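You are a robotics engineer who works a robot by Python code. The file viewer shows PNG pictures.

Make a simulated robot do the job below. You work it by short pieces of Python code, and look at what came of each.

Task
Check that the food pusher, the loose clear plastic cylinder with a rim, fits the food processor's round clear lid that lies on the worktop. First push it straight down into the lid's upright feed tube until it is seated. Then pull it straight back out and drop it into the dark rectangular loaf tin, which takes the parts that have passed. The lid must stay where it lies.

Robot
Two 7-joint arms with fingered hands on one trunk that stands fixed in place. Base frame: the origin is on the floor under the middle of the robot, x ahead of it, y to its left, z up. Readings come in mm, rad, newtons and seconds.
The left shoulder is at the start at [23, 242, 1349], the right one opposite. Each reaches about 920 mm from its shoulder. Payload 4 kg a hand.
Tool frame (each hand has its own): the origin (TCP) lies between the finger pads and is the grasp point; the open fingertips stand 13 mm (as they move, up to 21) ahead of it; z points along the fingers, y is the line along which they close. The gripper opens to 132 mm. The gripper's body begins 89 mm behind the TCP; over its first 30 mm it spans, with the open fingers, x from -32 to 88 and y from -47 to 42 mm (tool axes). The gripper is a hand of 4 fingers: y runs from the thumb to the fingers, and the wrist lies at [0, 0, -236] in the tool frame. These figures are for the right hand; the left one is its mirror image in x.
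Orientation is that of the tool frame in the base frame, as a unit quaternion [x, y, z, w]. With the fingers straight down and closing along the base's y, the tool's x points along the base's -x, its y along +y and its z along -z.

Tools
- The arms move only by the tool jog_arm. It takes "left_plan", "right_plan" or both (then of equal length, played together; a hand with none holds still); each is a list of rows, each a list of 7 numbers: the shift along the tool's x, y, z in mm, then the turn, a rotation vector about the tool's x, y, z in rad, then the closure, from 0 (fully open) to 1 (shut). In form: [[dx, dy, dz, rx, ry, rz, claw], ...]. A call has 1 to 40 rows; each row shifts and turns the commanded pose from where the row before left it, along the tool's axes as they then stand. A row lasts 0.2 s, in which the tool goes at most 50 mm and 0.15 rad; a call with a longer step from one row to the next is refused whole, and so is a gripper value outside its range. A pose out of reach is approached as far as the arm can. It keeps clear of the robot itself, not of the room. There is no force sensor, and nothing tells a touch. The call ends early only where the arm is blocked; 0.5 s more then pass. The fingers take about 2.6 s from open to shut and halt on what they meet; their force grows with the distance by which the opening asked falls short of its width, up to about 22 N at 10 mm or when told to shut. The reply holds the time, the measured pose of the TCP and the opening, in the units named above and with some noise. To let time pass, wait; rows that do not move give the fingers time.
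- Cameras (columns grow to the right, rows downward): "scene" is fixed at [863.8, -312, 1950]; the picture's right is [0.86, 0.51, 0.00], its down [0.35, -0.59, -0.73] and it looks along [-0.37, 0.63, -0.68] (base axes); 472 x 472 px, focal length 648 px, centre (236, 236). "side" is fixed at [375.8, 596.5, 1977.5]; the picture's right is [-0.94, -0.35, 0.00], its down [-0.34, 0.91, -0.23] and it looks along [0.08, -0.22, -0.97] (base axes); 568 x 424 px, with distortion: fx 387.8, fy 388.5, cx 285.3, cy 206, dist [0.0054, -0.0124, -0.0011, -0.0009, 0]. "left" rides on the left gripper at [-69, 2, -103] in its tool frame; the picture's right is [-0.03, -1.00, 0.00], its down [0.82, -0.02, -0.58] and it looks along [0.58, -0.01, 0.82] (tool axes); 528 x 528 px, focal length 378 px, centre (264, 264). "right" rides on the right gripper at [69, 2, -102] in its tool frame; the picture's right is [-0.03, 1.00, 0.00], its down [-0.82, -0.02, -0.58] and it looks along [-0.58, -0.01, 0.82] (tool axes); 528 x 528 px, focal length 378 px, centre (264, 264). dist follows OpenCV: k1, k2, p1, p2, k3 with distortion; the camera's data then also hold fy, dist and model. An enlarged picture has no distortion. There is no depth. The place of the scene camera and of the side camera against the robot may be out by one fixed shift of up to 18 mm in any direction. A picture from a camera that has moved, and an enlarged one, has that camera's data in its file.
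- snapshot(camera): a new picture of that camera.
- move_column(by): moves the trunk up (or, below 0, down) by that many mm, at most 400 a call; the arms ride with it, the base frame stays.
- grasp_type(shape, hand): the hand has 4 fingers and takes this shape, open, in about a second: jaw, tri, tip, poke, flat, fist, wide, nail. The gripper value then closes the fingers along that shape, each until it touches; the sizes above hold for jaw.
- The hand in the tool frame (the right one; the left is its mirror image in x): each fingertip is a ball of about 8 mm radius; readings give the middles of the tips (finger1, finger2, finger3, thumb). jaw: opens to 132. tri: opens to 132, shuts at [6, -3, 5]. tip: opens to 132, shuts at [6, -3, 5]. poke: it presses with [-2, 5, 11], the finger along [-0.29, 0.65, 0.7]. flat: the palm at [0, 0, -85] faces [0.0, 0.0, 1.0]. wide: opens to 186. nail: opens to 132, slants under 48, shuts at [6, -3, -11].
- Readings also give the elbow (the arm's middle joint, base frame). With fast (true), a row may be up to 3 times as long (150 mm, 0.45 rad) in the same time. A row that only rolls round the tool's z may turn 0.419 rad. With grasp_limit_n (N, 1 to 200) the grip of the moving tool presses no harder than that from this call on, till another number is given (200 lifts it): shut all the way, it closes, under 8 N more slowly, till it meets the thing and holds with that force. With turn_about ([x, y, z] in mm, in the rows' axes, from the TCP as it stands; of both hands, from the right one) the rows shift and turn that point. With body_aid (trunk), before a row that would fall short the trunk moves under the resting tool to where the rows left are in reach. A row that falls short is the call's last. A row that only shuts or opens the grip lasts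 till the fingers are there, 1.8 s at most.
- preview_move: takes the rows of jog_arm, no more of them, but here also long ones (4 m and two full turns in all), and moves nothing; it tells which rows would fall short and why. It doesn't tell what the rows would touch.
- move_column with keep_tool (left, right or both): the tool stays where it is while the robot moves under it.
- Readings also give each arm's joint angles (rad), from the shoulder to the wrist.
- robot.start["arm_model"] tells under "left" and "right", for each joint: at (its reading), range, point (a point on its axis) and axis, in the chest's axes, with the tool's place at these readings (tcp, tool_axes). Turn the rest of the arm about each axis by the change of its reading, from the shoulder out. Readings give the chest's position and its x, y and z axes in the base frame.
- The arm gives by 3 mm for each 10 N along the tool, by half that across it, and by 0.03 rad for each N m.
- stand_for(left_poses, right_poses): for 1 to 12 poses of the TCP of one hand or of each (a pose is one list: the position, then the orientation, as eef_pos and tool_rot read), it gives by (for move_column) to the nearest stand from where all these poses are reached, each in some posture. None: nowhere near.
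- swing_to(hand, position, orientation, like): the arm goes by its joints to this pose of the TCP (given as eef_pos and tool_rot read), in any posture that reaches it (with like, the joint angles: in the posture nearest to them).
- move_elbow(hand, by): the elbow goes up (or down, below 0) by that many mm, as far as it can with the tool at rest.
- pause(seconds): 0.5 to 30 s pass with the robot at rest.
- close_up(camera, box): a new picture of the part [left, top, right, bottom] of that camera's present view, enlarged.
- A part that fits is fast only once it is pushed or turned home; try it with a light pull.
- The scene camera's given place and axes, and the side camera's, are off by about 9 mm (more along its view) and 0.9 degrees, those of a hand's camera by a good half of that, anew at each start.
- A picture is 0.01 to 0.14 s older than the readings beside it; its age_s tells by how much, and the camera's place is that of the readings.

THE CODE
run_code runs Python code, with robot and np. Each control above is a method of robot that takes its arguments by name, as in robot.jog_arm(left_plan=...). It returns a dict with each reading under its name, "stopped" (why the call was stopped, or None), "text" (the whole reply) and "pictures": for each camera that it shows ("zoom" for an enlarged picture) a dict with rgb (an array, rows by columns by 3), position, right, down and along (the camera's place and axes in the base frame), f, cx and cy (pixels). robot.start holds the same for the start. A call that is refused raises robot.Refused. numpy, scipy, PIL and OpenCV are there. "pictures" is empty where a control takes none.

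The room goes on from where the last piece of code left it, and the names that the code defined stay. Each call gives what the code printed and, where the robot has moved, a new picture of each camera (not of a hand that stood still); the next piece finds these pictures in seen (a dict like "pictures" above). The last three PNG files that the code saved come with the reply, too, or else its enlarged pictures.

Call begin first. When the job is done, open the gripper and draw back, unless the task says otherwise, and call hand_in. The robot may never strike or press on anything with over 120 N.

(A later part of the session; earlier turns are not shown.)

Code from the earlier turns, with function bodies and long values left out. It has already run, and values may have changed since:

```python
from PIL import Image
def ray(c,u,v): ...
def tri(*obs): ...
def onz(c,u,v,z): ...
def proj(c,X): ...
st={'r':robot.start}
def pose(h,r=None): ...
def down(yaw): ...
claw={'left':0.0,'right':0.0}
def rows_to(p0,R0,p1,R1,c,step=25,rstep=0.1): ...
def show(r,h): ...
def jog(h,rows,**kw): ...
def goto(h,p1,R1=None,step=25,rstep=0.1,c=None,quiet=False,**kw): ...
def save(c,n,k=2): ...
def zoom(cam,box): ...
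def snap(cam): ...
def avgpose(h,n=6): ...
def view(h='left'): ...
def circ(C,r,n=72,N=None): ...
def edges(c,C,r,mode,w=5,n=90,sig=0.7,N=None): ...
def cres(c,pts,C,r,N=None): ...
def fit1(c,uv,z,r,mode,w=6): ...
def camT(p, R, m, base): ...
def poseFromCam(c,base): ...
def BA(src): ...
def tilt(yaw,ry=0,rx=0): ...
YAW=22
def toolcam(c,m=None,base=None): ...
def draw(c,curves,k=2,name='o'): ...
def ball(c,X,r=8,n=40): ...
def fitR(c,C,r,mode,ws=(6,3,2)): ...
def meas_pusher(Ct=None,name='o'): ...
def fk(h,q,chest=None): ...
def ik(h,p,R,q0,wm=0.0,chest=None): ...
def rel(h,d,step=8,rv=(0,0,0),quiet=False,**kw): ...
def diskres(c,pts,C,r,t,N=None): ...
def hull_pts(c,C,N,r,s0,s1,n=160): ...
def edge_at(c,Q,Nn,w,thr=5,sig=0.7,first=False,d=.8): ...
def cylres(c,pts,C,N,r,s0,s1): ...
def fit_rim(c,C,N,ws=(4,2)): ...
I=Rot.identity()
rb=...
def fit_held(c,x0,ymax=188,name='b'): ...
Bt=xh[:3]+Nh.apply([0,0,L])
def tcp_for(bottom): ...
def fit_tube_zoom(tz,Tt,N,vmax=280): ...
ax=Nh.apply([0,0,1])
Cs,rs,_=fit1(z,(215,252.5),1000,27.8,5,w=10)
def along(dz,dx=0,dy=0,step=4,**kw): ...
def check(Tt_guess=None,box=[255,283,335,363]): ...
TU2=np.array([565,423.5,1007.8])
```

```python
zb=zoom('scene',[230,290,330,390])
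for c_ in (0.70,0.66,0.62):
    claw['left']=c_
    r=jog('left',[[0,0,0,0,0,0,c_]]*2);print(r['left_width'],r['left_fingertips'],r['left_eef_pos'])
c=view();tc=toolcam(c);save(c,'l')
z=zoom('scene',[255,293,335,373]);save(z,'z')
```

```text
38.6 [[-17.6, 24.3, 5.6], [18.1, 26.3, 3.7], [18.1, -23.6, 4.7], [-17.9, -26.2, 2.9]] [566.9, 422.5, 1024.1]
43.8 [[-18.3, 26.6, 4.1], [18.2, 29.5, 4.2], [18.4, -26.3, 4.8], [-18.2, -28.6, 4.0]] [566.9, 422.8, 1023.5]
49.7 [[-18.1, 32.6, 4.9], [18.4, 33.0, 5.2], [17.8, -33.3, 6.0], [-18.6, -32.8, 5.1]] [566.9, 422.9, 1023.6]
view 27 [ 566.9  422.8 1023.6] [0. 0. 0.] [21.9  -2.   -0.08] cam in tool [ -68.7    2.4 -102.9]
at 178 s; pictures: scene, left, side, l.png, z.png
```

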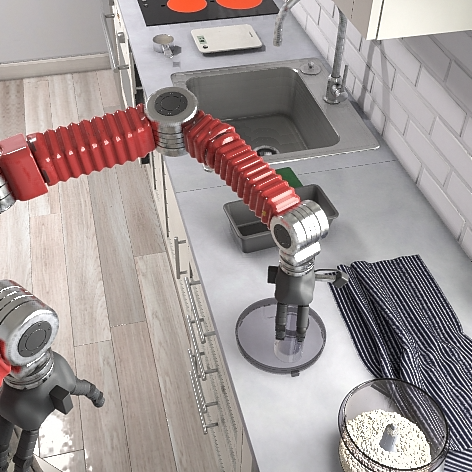

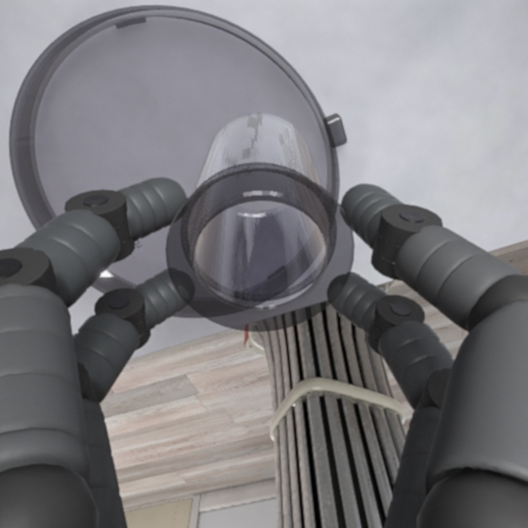

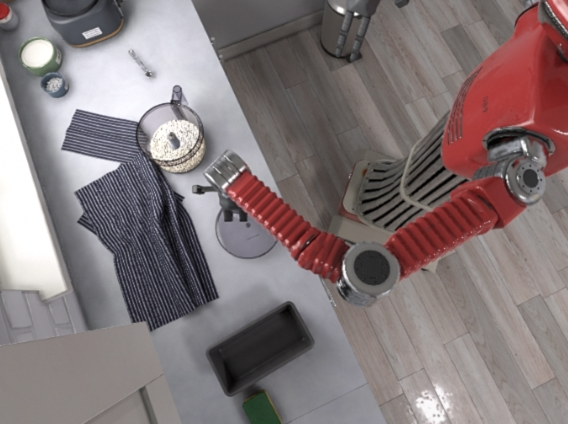

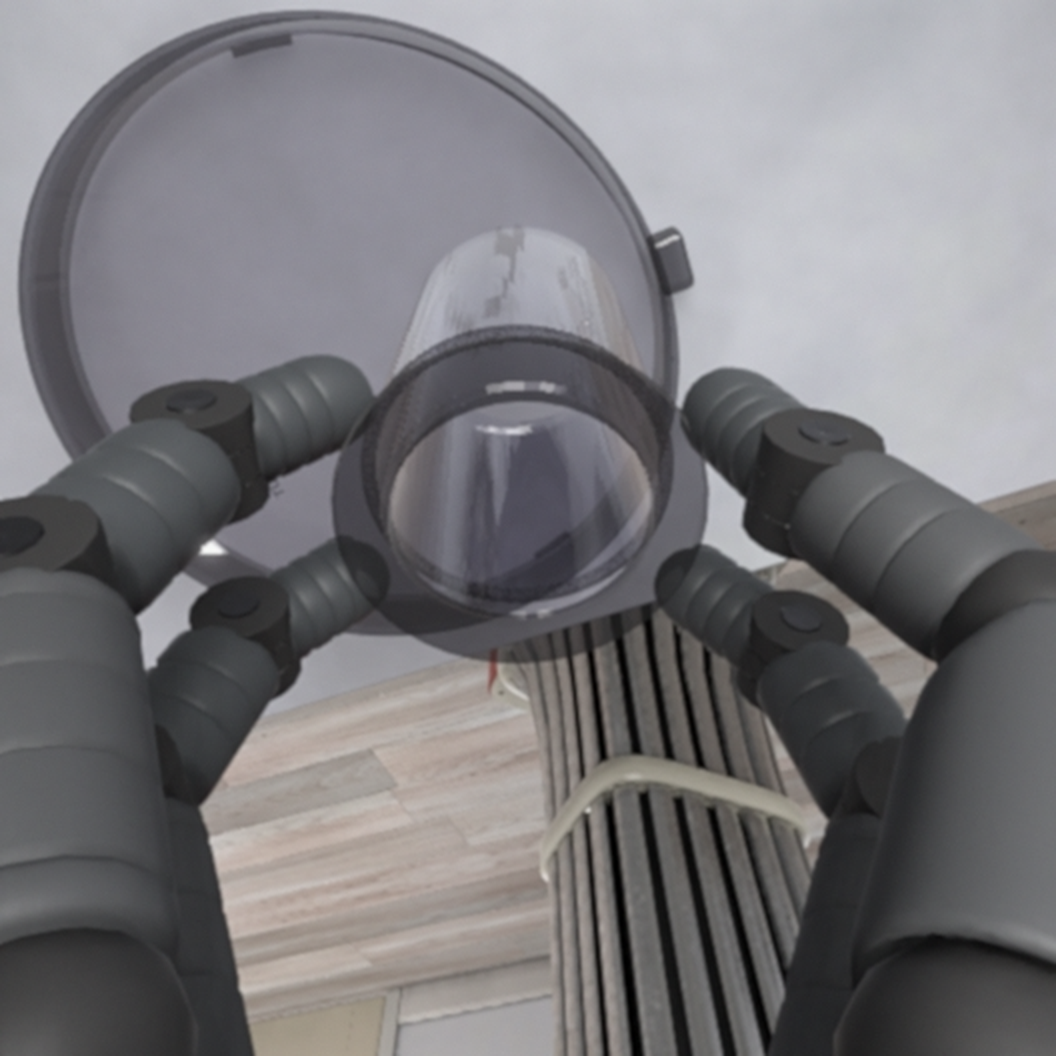

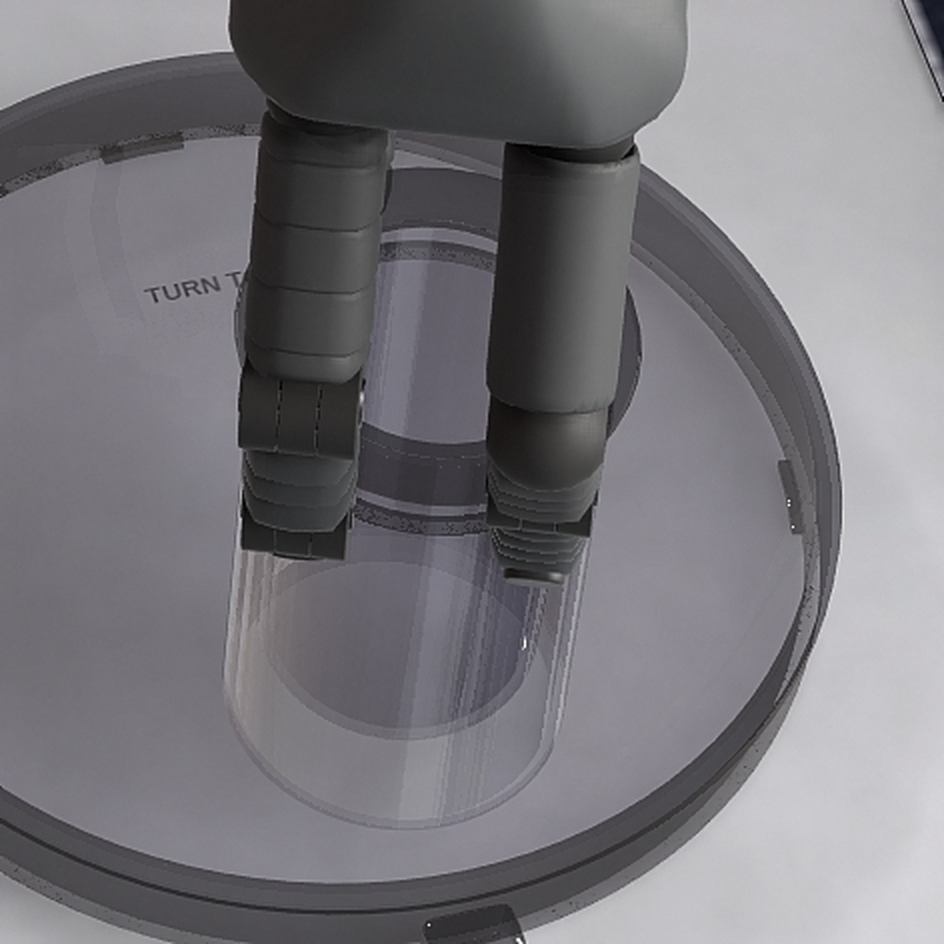

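```python
p,R=pose('left')
rv=(R.inv()*down(YAW)).as_rotvec()
rel('left',[1.2,1.4,5],step=1.5,rv=rv)
for c_ in (0.585,0.55,0.50):
    claw['left']=c_
    r=jog('left',[[0,0,0,0,0,0,c_]]*2);print(r['left_width'],r['left_fingertips'],r['left_eef_pos'])
c=view();tc=toolcam(c);p,R=pose('left')
C,pr=fit_rim(tc,np.array([0,0,9.]),R.inv()*down(YAW),ws=(8,4,2));print('rim in tool',C,'base',p+R.apply(C))
draw(tc,[(pr,(0,255,0))],name='l')
z=zoom('scene',[255,293,335,373]);save(z,'z')
```

```text
left t 178.8 pos [ 565.4  424.2 1017.9] yaw/pitch/roll [21.9  -0.07  0.25] w 50.1 stopped None q [1.857, 0.955, -1.958, 1.377, -1.398, 1.424, -0.806]
54.8 [[-18.0, 35.2, 6.2], [17.5, 36.0, 4.6], [18.4, -35.2, 5.3], [-18.1, -35.6, 4.9]] [565.3, 424.4, 1018.3]
58.3 [[-17.9, 36.8, 5.9], [18.3, 36.8, 4.7], [17.7, -38.5, 6.1], [-18.4, -37.2, 5.2]] [565.3, 424.3, 1018.3]
65.2 [[-18.3, 40.9, 6.0], [17.9, 41.7, 4.6], [18.2, -40.8, 6.8], [-18.7, -41.6, 5.3]] [565.3, 424.3, 1018.2]
view 28 [ 565.3  424.3 1018.3] [0. 0. 0.] [21.9  -0.16  0.38] cam in tool [ -70.5    0.9 -102.7]
rim in tool [2.0127082  0.34804017 7.97073406] base [ 563.32495254  423.92520457 1010.3210625 ]
at 184 s; pictures: scene, left, side, l.png, z.png
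```

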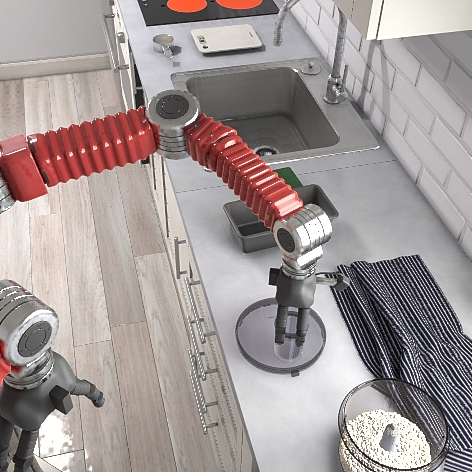

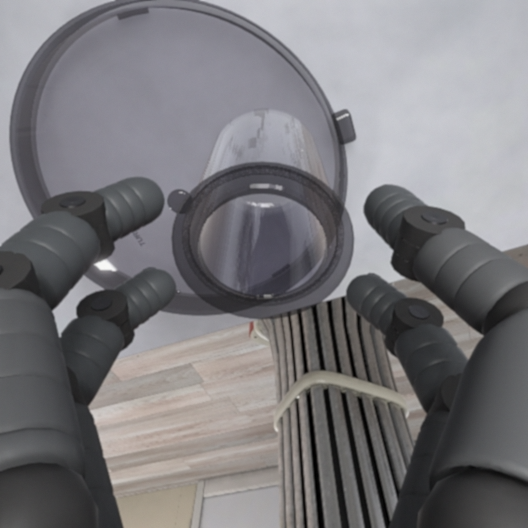

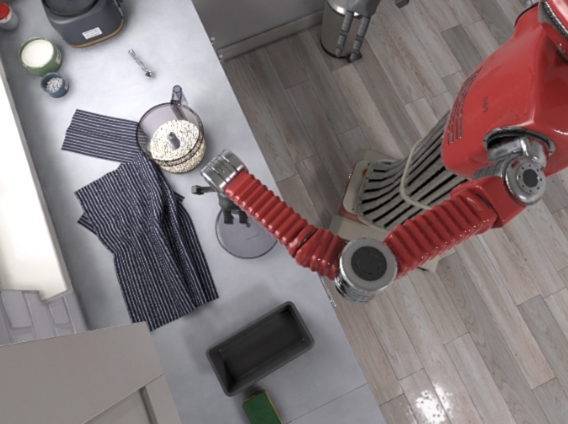

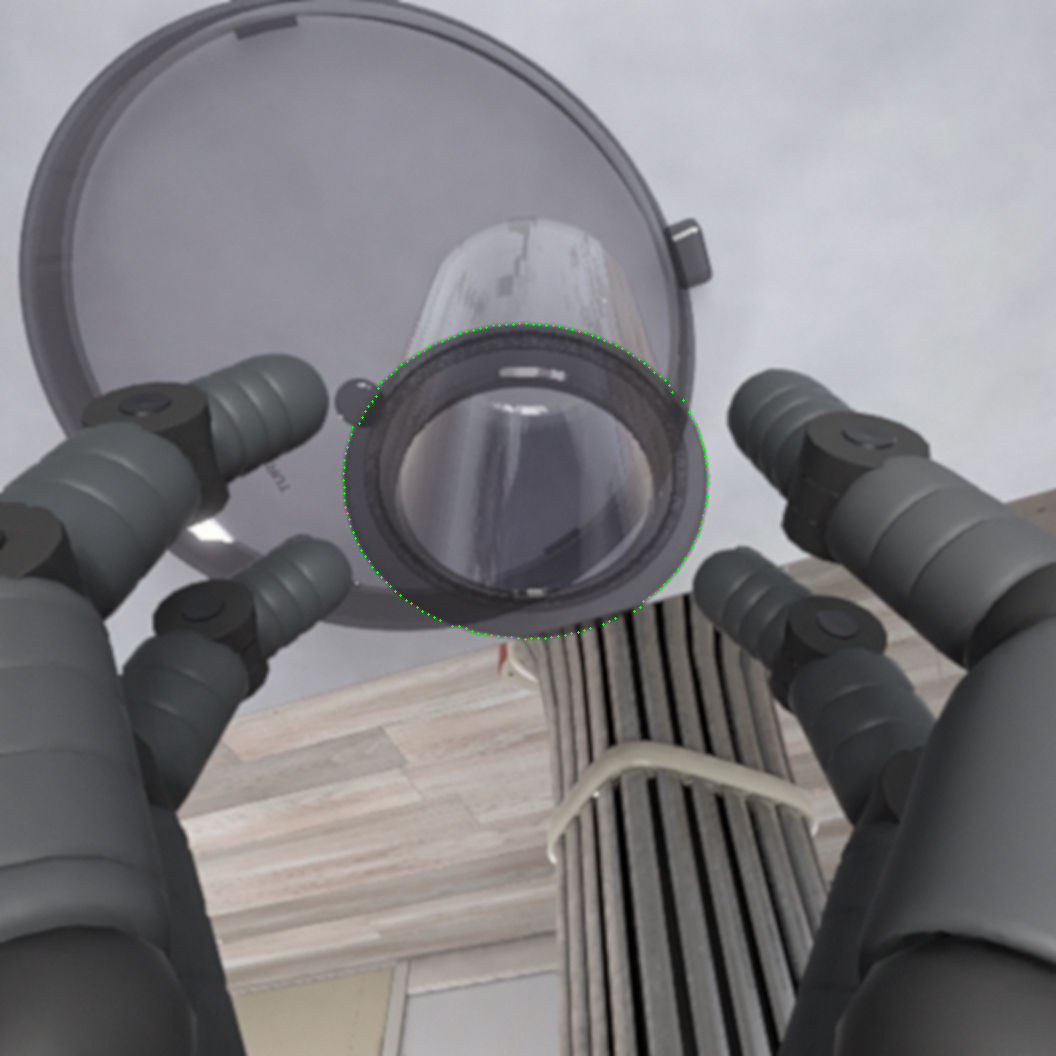

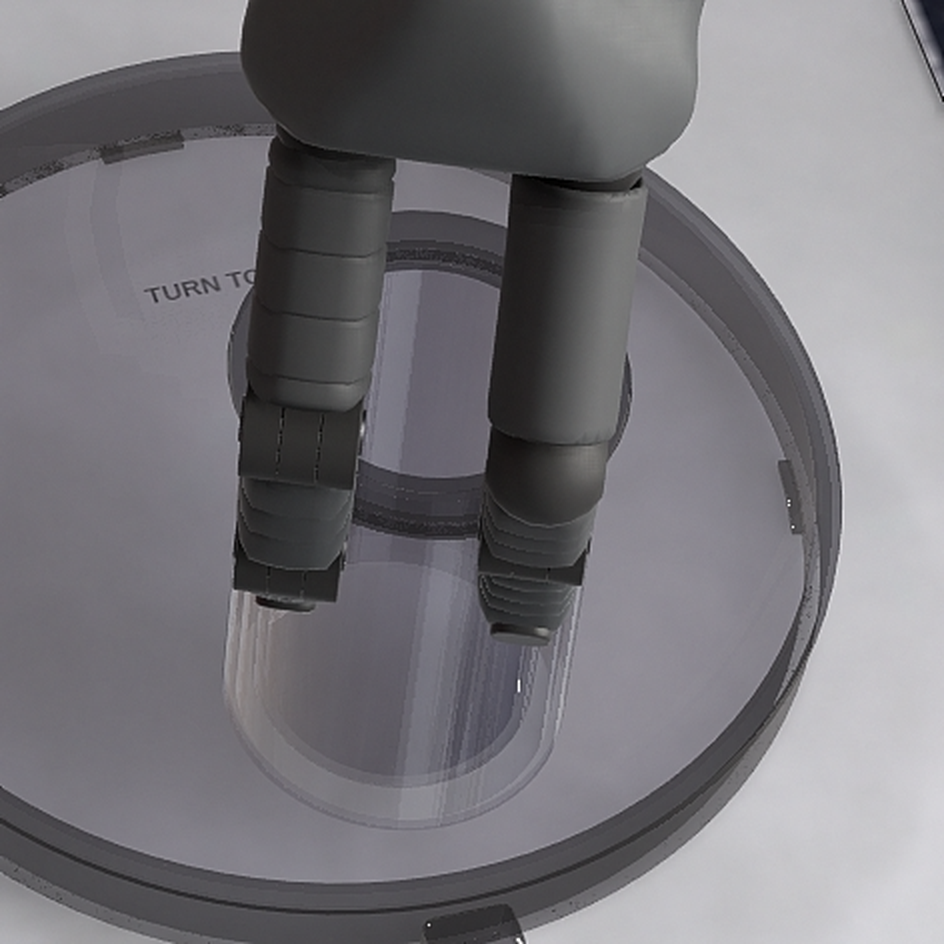

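```python
rel('left',[0.8,0.3,-22],step=4)
claw['left']=0.79
r=jog('left',[[0,0,0,0,0,0,0.79]]*2);print(r['left_width'],r['left_fingertips'])
c=view();tc=toolcam(c);p,R=pose('left')
C,pr=fit_rim(tc,R.inv().apply(np.array([563.5,424,1010])-p),R.inv()*down(YAW),ws=(6,3,2));print('rim in tool',C,'base',p+R.apply(C))
draw(tc,[(pr,(0,255,0))],name='l')
z=zoom('scene',[255,293,335,373]);save(z,'z');zpre=z
```

```text
left t 185.7 pos [ 565.3  424.8 1042.1] yaw/pitch/roll [21.9  -0.16  0.38] w 65.3 stopped None q [1.89, 0.958, -1.941, 1.377, -1.391, 1.47, -0.808]
28.4 [[-17.8, 21.4, 4.3], [17.4, 21.1, 4.5], [17.6, -20.3, 5.0], [-18.5, -22.1, 5.0]]
view 29 [ 565.1  424.9 1041.7] [0. 0. 0.] [21.9  -0.16  0.38] cam in tool [ -69.8   -0.1 -102.4]
rim in tool [ 1.56325379  0.27529475 30.56324008] base [ 563.63206201  424.77556984 1011.1310473 ]
at 190 s; pictures: scene, left, side, l.png, z.png
```

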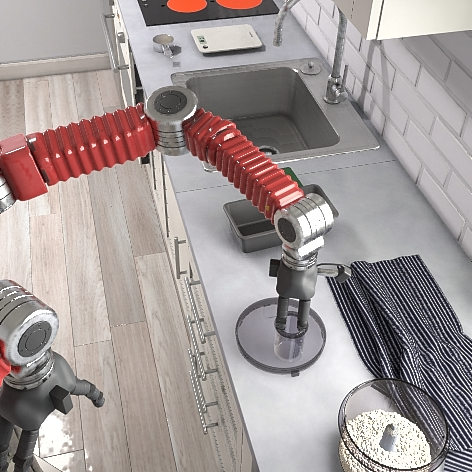

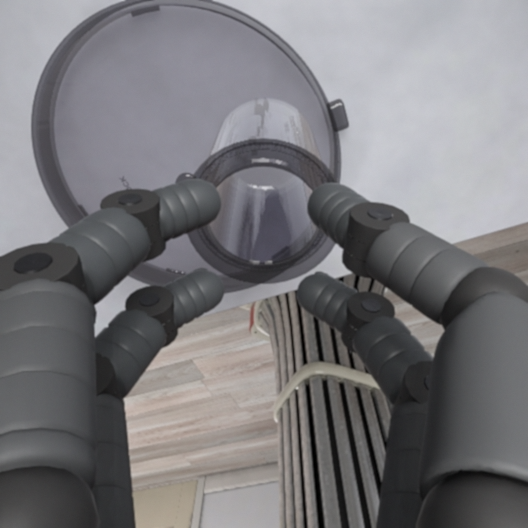

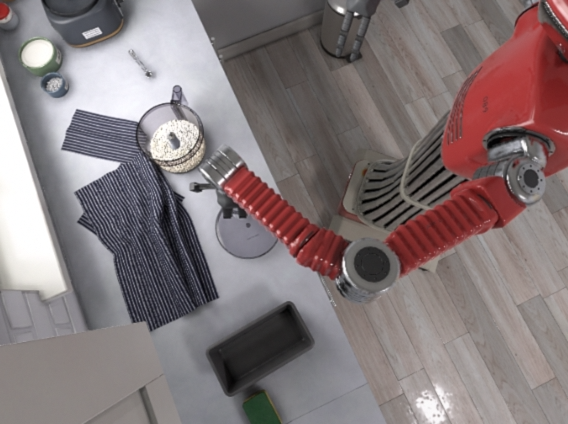

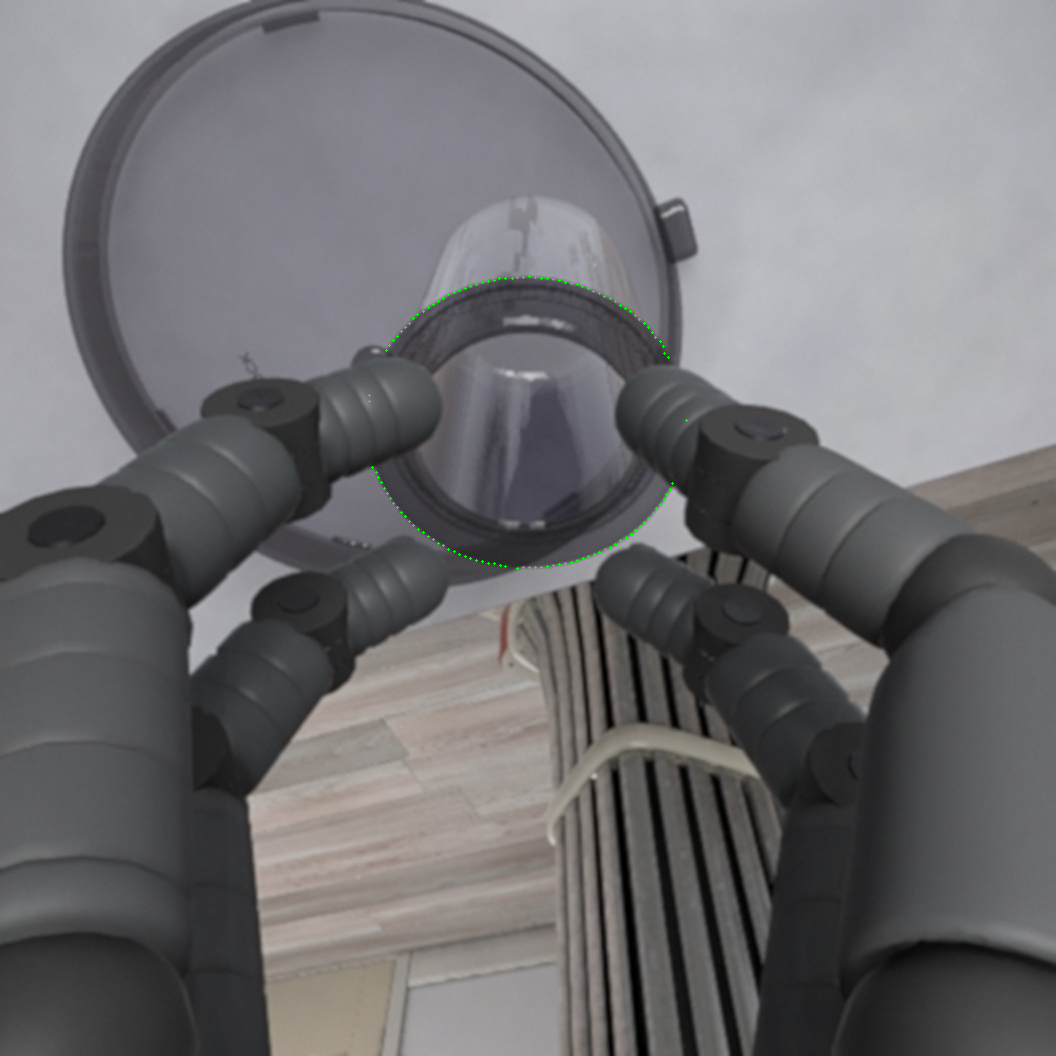

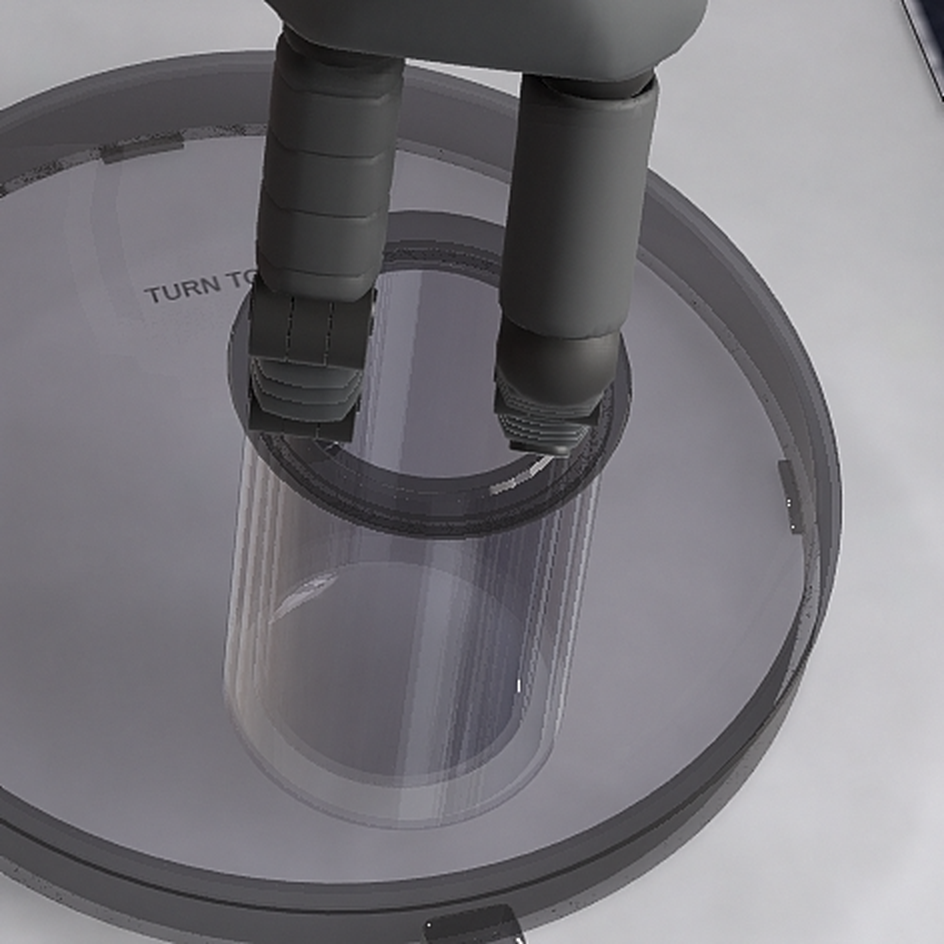

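```python
rel('left',[1.0,0.2,15],step=3)
tiles=[]
for k in range(3):
    r=rel('left',[0,0,2.2],step=1.1);print(r['left_fingertips'])
    zz=zoom('scene',[265,305,325,365]);tiles.append(zz['rgb'])
robot.pause(seconds=1.5)
Image.fromarray(np.hstack(tiles)).save('t.png')
z=zoom('scene',[255,293,335,373]);save(z,'z');zpost=z
```

```text
left t 191.9 pos [ 564.5  423.1 1028.8] yaw/pitch/roll [21.9  -0.16  0.38] w 28.5 stopped None q [1.868, 0.96, -1.944, 1.384, -1.4, 1.445, -0.803]
left t 192.5 pos [ 564.6  422.8 1028.6] yaw/pitch/roll [21.9  -0.16  0.38] w 28.8 stopped None q [1.866, 0.96, -1.943, 1.382, -1.4, 1.445, -0.803]
[[-17.8, 22.1, 5.0], [18.3, 21.6, 5.0], [17.5, -20.8, 5.0], [-18.5, -22.1, 5.0]]
left t 193.3 pos [ 564.6  422.7 1028.5] yaw/pitch/roll [22.01 -0.34  0.07] w 28.8 stopped None q [1.864, 0.96, -1.941, 1.381, -1.4, 1.443, -0.805]
[[-17.8, 22.1, 5.0], [18.3, 21.6, 5.0], [17.5, -20.8, 5.0], [-18.5, -22.1, 5.0]]
left t 194.2 pos [ 564.4  422.9 1028.4] yaw/pitch/roll [21.9  -0.18  0.27] w 27.4 stopped None q [1.864, 0.956, -1.941, 1.379, -1.401, 1.445, -0.805]
[[-17.2, 21.7, 5.5], [18.3, 21.6, 5.0], [17.5, -20.8, 5.0], [-18.5, -22.1, 5.0]]
at 196 s; pictures: scene, left, side, t.png, z.png
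```

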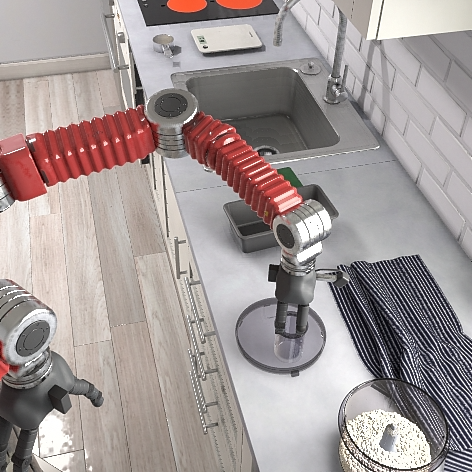

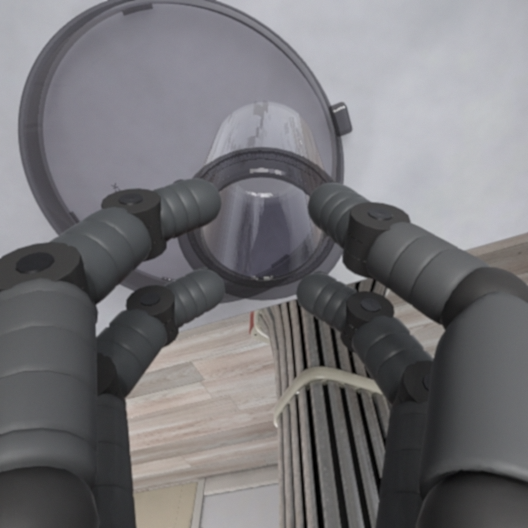

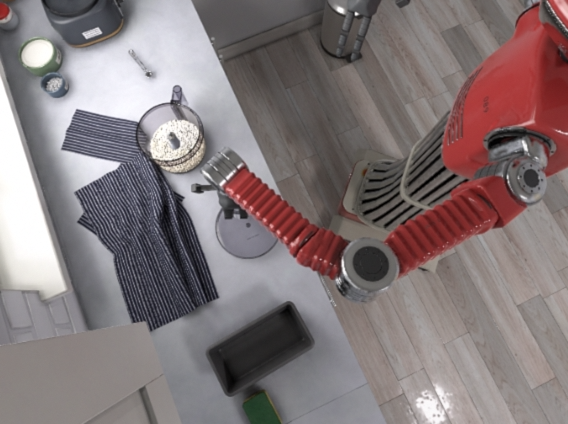

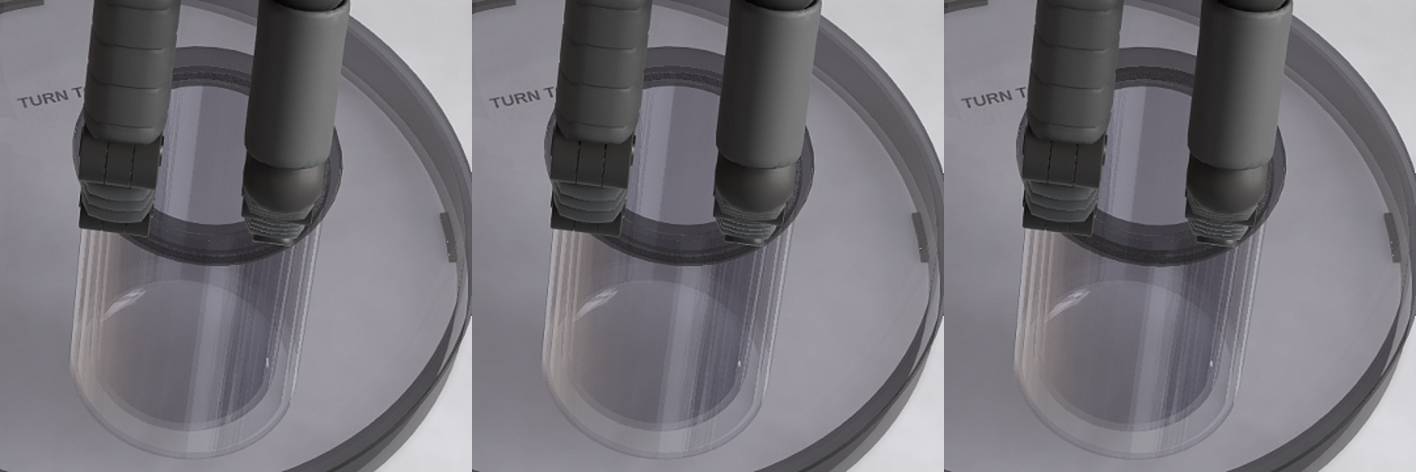

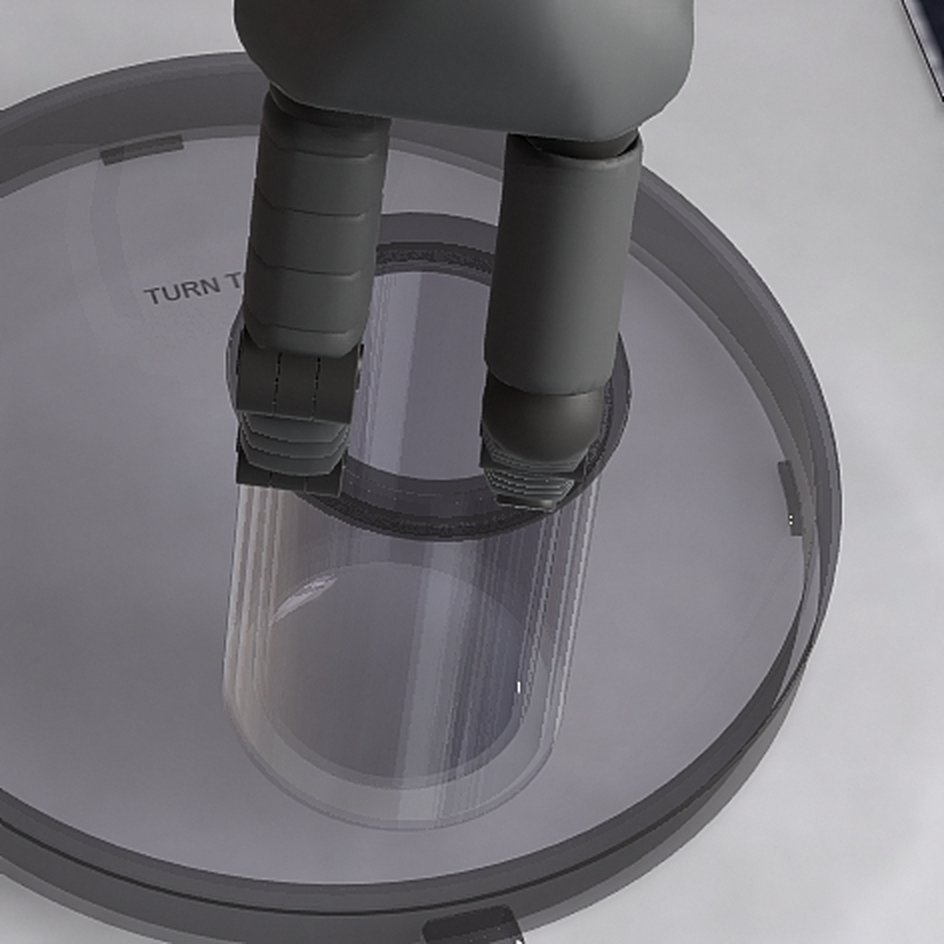

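```python
rel('left',[0,0,-12],step=3)
rel('left',[0,0,-60],step=10)
claw['left']=0.38
r=jog('left',[[0,0,0,0,0,0,0.38]]);print(r['text'])
z=zoom('scene',[265,305,325,365]);save(z,'z')
c=view();tc=toolcam(c);p,R=pose('left')
C,pr=fit_rim(tc,R.inv().apply(np.array([563.5,424,1010])-p),R.inv()*down(YAW),ws=(6,3,2));print('rim in tool',C,'base',p+R.apply(C))
zl=zoom('left',[195,90,335,230]);save(zl,'zl')
```

```text
left t 197.0 pos [ 564.4  422.  1032.4] yaw/pitch/roll [21.9  -0.07  0.25] w 28.3 stopped None q [1.869, 0.96, -1.937, 1.384, -1.401, 1.456, -0.801]
left t 198.6 pos [ 563.4  423.1 1092.5] yaw/pitch/roll [21.9  -0.09  0.13] w 27.5 stopped None q [1.993, 0.944, -1.946, 1.358, -1.347, 1.562, -0.819]
clock: 200.0
left_eef_pos: [564.4, 422.4, 1092.8]
left_tool_rot: [-0.19, 0.982, 0.002, 0.001]
left_width: 80.7
left_shape: jaw
left_fingertips: [[-18.1, 48.8, 4.9], [18.0, 49.2, 4.7], [18.1, -48.4, 4.9], [-18.3, -48.6, 4.9]]
left_joint angles: [1.991, 0.942, -1.946, 1.358, -1.347, 1.562, -0.817]
left_elbow: [249.2, 508.3, 1323.2]
right_eef_pos: [429.7, -40.9, 1187.9]
right_tool_rot: [0.0, 1.0, 0.0, 0.0]
right_width: 131.9
right_shape: jaw
right_fingertips: [[18.0, 73.8, 5.5], [-19.0, 74.2, 5.3], [-18.6, -74.7, 5.3], [18.1, -73.9, 4.6]]
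right_joint angles: [1.854, 0.389, -1.365, 1.765, 1.861, -1.813, -0.136]
right_elbow: [357.4, -349.4, 1342.1]
left joints allow a turn about the tool's z of: [2.094, -3.84]
trunk travel left (down, up): [-479.0, 276.0]
chest position: [9.9, 0.8, 1250.0]
chest axes: [[0.9993, 0.0, -0.037], [0.0, 1.0, 0.0], [0.037, 0.0, 0.9993]]
view 30 [ 564.4  422.4 1092.8] [0. 0. 0.] [21.9  -0.07  0.25] cam in tool [ -69.     1.5 -102.8]
rim in tool [ 0.41285347  0.16383283 81.5710676 ] base [ 564.05400175  422.74927264 1011.22920466]
at 203 s; pictures: scene, left, side, z.png, zl.png
```

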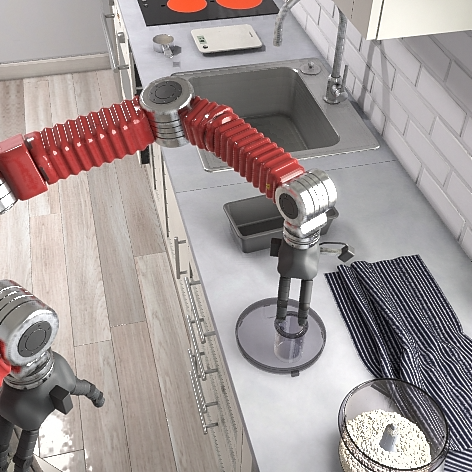

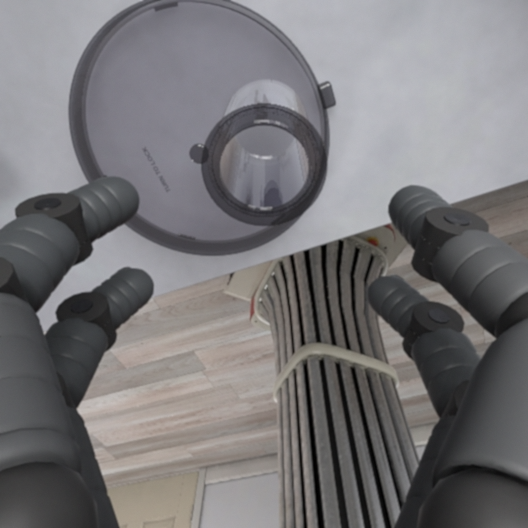

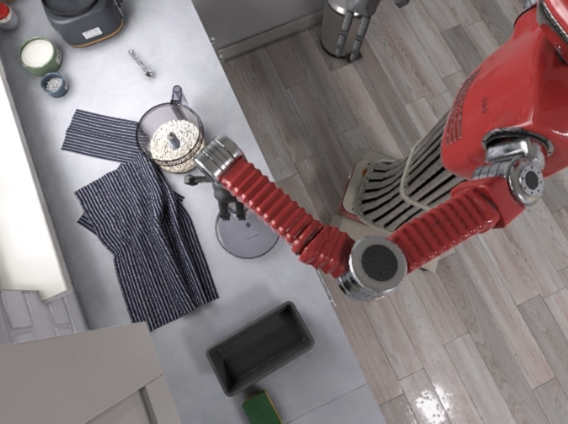

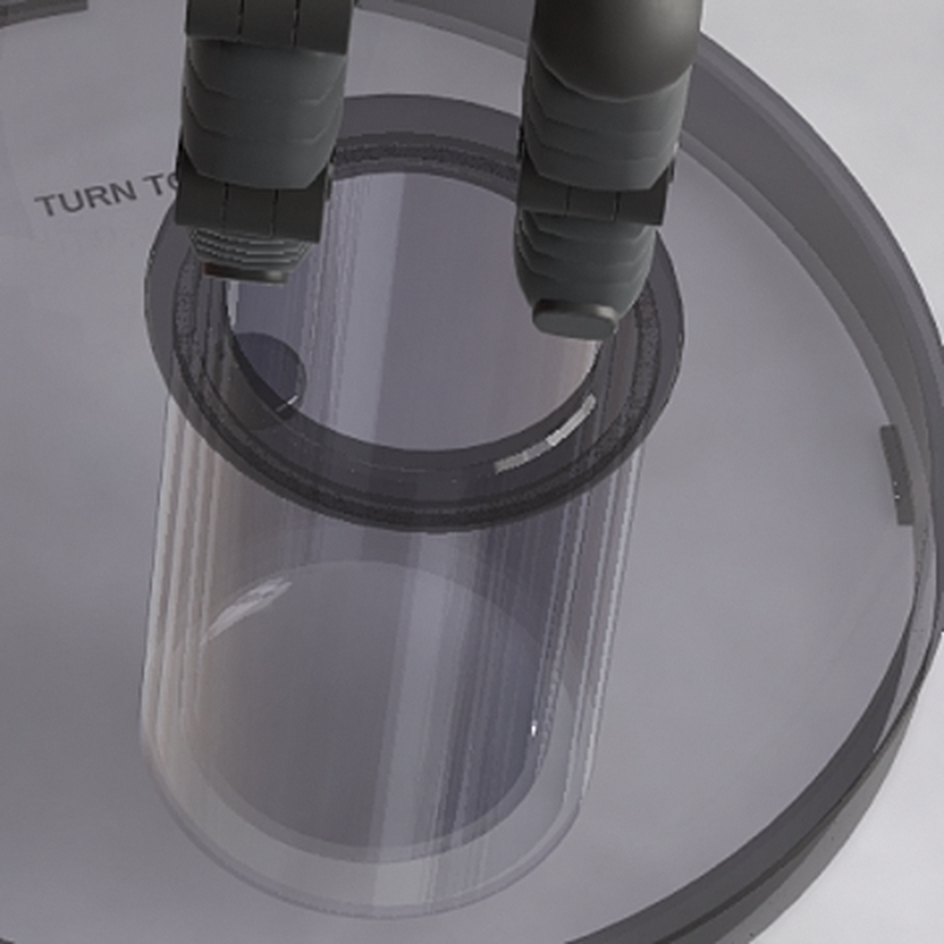

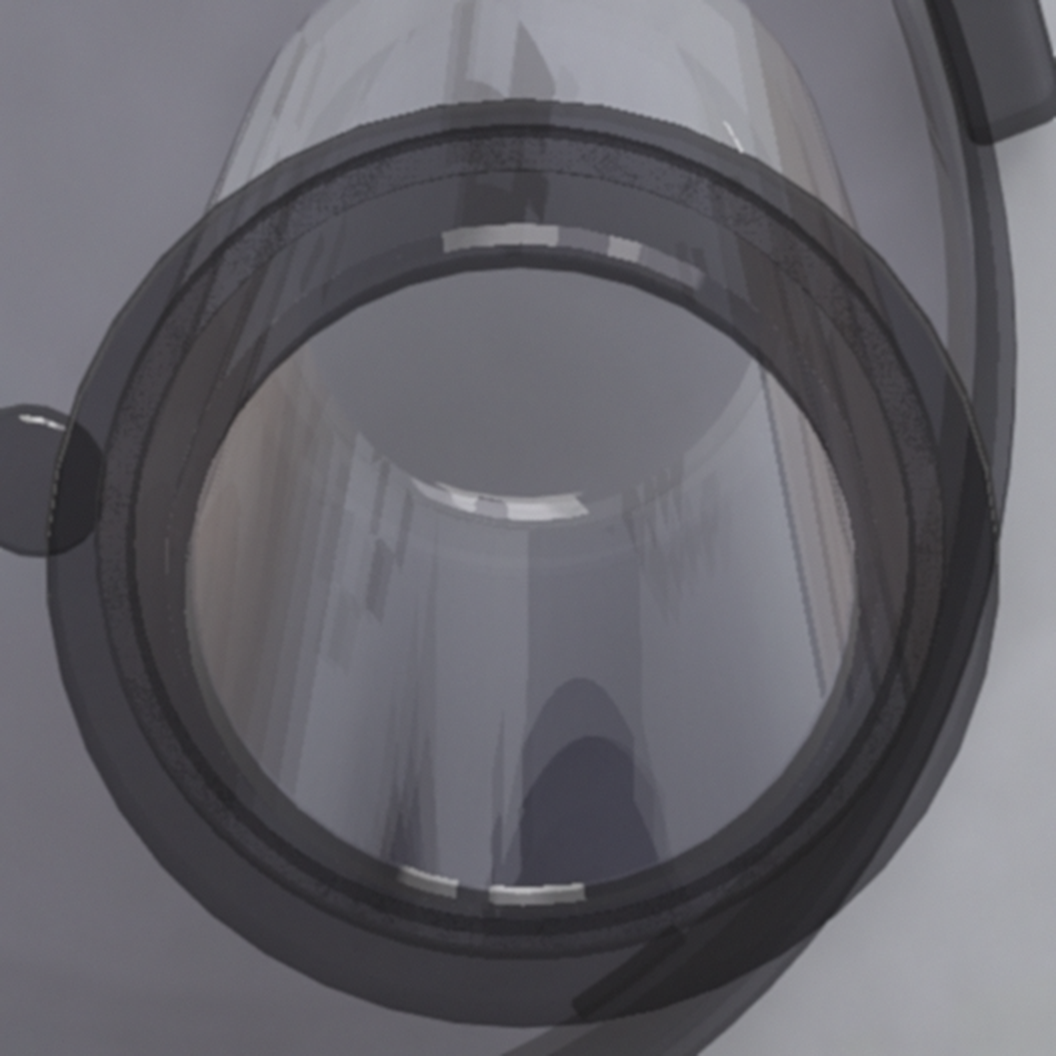

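```python
yw=32;dirv=np.array([np.cos(np.radians(yw)),np.sin(np.radians(yw)),0])
Rr=tilt(yw,-42);Pr=np.array([564,423,985])-105*dirv
print(Pr,'cam',Pr+Rr.apply([69,2,-102]),Rr.apply([-0.58,0,0.82]),'wrist',Pr+Rr.apply([0,0,-236]))
p0,R0=pose('right')
Pm=Pr-70*dirv+[0,-30,50]
rows=rows_to(p0,R0,Pm,Rr,0,step=40)+rows_to(Pm,Rr,Pr,Rr,0,step=30)
print(robot.preview_move(right_plan=rows)['text'])
```

```text
[474.9549499  367.35847726 985.        ] cam [ 372.52935157  305.71421681 1014.63076036] [ 0.83084213  0.51916778 -0.22128301] wrist [ 341.03558482  283.67637039 1160.38217881]
right hand would fall short: row 11, 12, 13, 14 (row 11: the arm would meet the robot's body; short by 9.0 mm and 0.0 rad; no clear posture reaches the last pose from here; it does with the tool turned by [0.157, 0.105, 0.175] rad about the base axes; with body_aid the robot looks for a place from which the rows are in reach)
right fingertips at the last pose, as now bent (base frame): [[428.0, 426.0, 969.0], [451.0, 440.0, 993.0], [529.0, 314.0, 993.0], [506.0, 300.0, 969.0]]
at 203 s; pictures: scene, side
```

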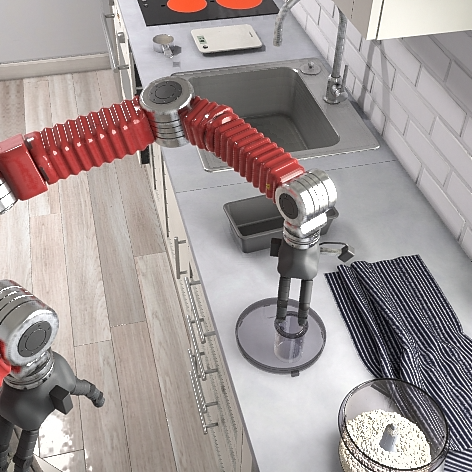

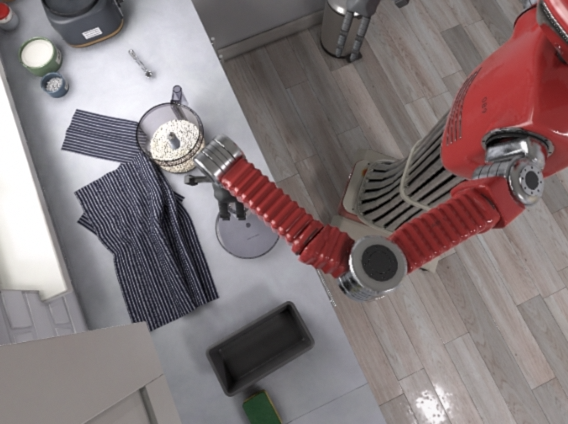

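```python
for yw,dist in ((48,125),(55,130),(62,130)):
    dirv=np.array([np.cos(np.radians(yw)),np.sin(np.radians(yw)),0])
    Rr=tilt(yw,-45);Pr=np.array([564,423,990])-dist*dirv
    Pm=Pr-60*dirv+[0,-30,60]
    rows=rows_to(p0,R0,Pm,Rr,0,step=40)+rows_to(Pm,Rr,Pr,Rr,0,step=30)
    t=robot.preview_move(right_plan=rows)['text'];print(yw,Pr.round(),(Pr+Rr.apply([69,2,-102])).round(),t)
    if 'every row' in t: break
if 'every row' in t:
    goto('right',Pm,Rr,step=25);goto('right',Pr,Rr,step=15)
    cr=snap('right');uv=proj(cr,[564,423,1005]);print(uv)
    zr=zoom('right',[uv[0]-75,uv[1]-60,uv[0]+75,uv[1]+90]);save(zr,'zr')
```

```text
48 [480. 330. 990.] [ 398.  242. 1013.] every row is in reach
right fingertips at the last pose, as now bent (base frame): [[420.0, 373.0, 973.0], [437.0, 392.0, 999.0], [547.0, 293.0, 999.0], [530.0, 274.0, 973.0]]
right t 206.3 pos [ 440.2  255.5 1050.2] yaw/pitch/roll [ 57.73 -28.21  36.74] w 131.9 stopped None q [1.641, -0.061, -1.686, 1.768, 0.846, -1.08, -0.351]
right t 208.2 pos [480.  330.3 989.3] yaw/pitch/roll [ 57.17 -28.07  36.28] w 131.9 stopped None q [1.517, -0.279, -1.747, 1.351, 0.833, -0.93, -0.476]
[267.04911199 316.06792356]
at 208 s; pictures: scene, right, side, zr.png
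```

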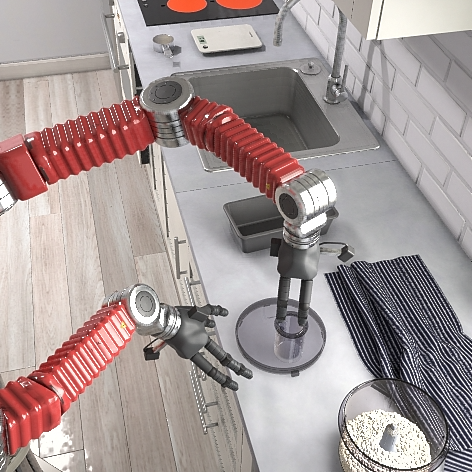

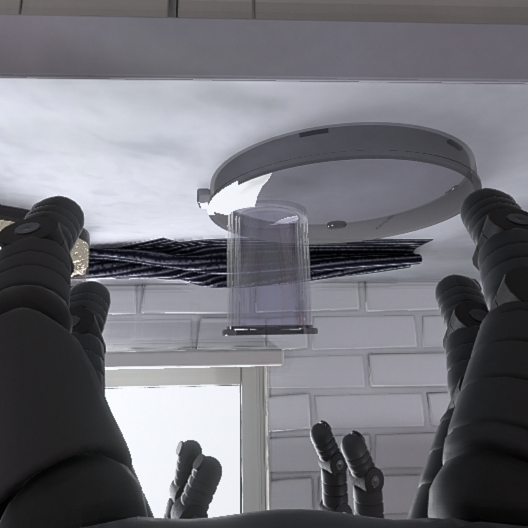

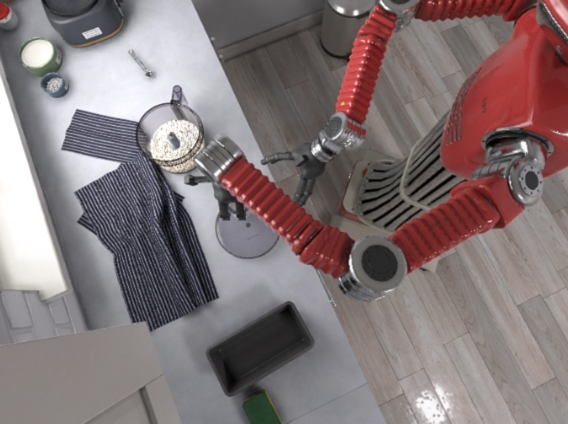

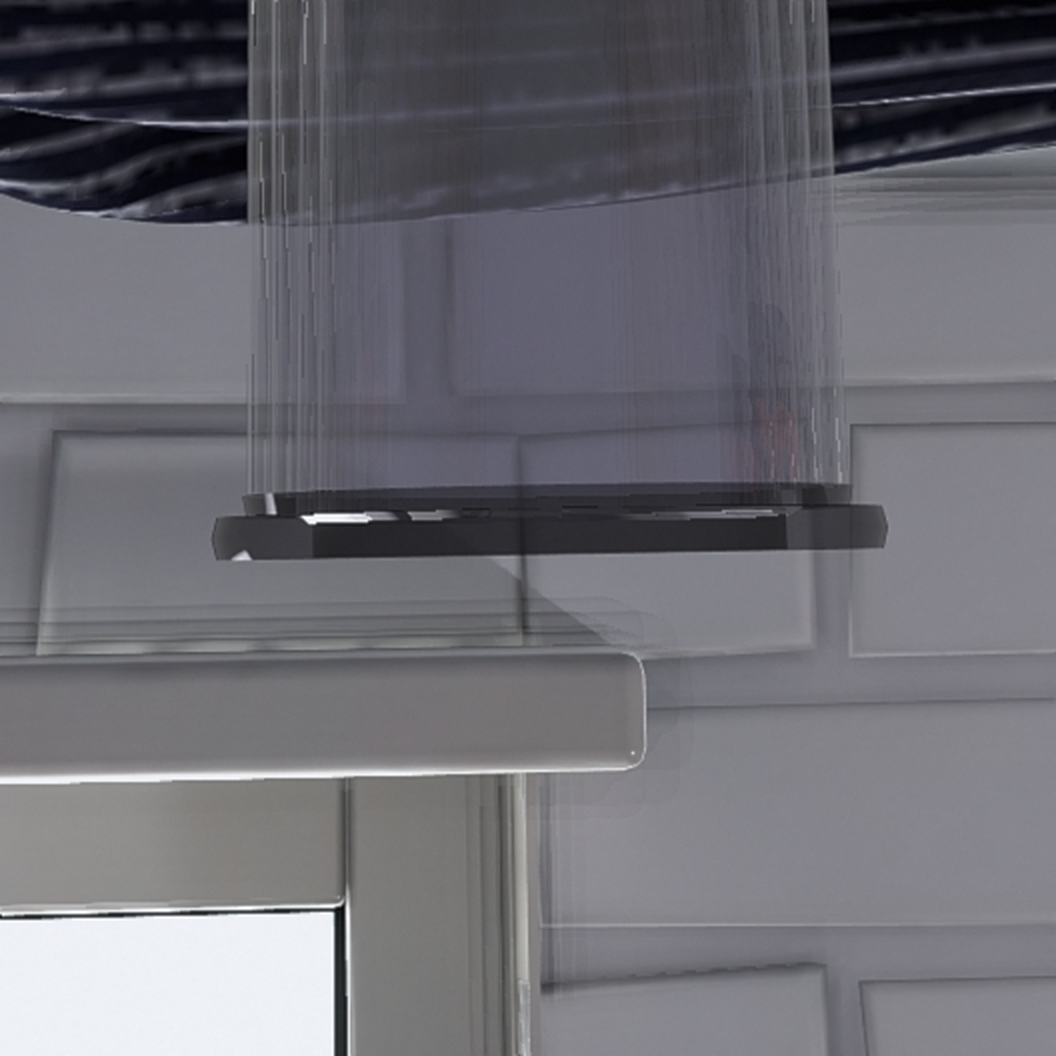

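```python
TH=3.0
def side(name='zr',dz=1015,h=65):
    cr=snap('right');uv=proj(cr,[564,423,dz])+[3,8]
    zr=zoom('right',[uv[0]-85,uv[1]-h,uv[0]+85,uv[1]+170-h])
    im=Image.fromarray(zr['rgb']).rotate(180);im.resize((1056,1056),Image.LANCZOS).save(name+'.png');return zr
def rimtool(guess,name='l'):
    c=view();tc=toolcam(c);p,R=pose('left')
    C,pr=fit_rim(tc,np.array(guess,float),R.inv()*down(YAW),ws=(8,4,2));print('rim in tool',C.round(2),len(pr),'base',(p+R.apply(C)).round(1),st['r']['left_width'],st['r']['left_fingertips'])
    draw(tc,[(pr,(0,255,0))],name=name);return C
rel('left',[0.4,0.1,55],step=8)
C=rimtool([0,0,26.5])
if np.hypot(C[0],C[1])<4:
    rel('left',[C[0]-0.3,C[1],C[2]-5],step=4)
    claw['left']=0.52
    jog('left',[[0,0,0,0,0,0,0.52]])
    C=rimtool([0,0,5])
    side()
```

```text
left t 209.8 pos [ 563.   422.5 1037.6] yaw/pitch/roll [21.9   0.04  0.22] w 80.8 stopped None q [1.902, 0.962, -1.957, 1.391, -1.386, 1.464, -0.801]
view 31 [ 562.9  422.4 1038. ] [0.   0.   0.04] [21.9  -0.07  0.25] cam in tool [ -69.6    0.5 -102.6]
rim in tool [-0.56  0.08 27.43] 158 base [ 563.4  422.8 1010.6] 80.8 [[-18.1, 48.8, 4.9], [18.0, 49.2, 4.7], [18.1, -48.4, 4.9], [-18.3, -48.6, 4.9]]
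left t 214.5 pos [ 562.7  421.8 1014.5] yaw/pitch/roll [21.9  -0.07  0.25] w 80.8 stopped None q [1.862, 0.96, -1.96, 1.389, -1.4, 1.422, -0.799]
view 32 [ 562.8  421.8 1014.5] [0.   0.   0.04] [21.9  -0.07  0.25] cam in tool [ -70.2    1.3 -103.6]
rim in tool [0.42 0.68 4.31] 154 base [ 562.2  422.3 1010.2] 63.5 [[-17.5, 39.5, 5.3], [17.9, 39.3, 5.3], [17.5, -39.8, 5.3], [-18.4, -38.7, 4.8]]
at 219 s; pictures: scene, left, side, l.png, zr.png
```

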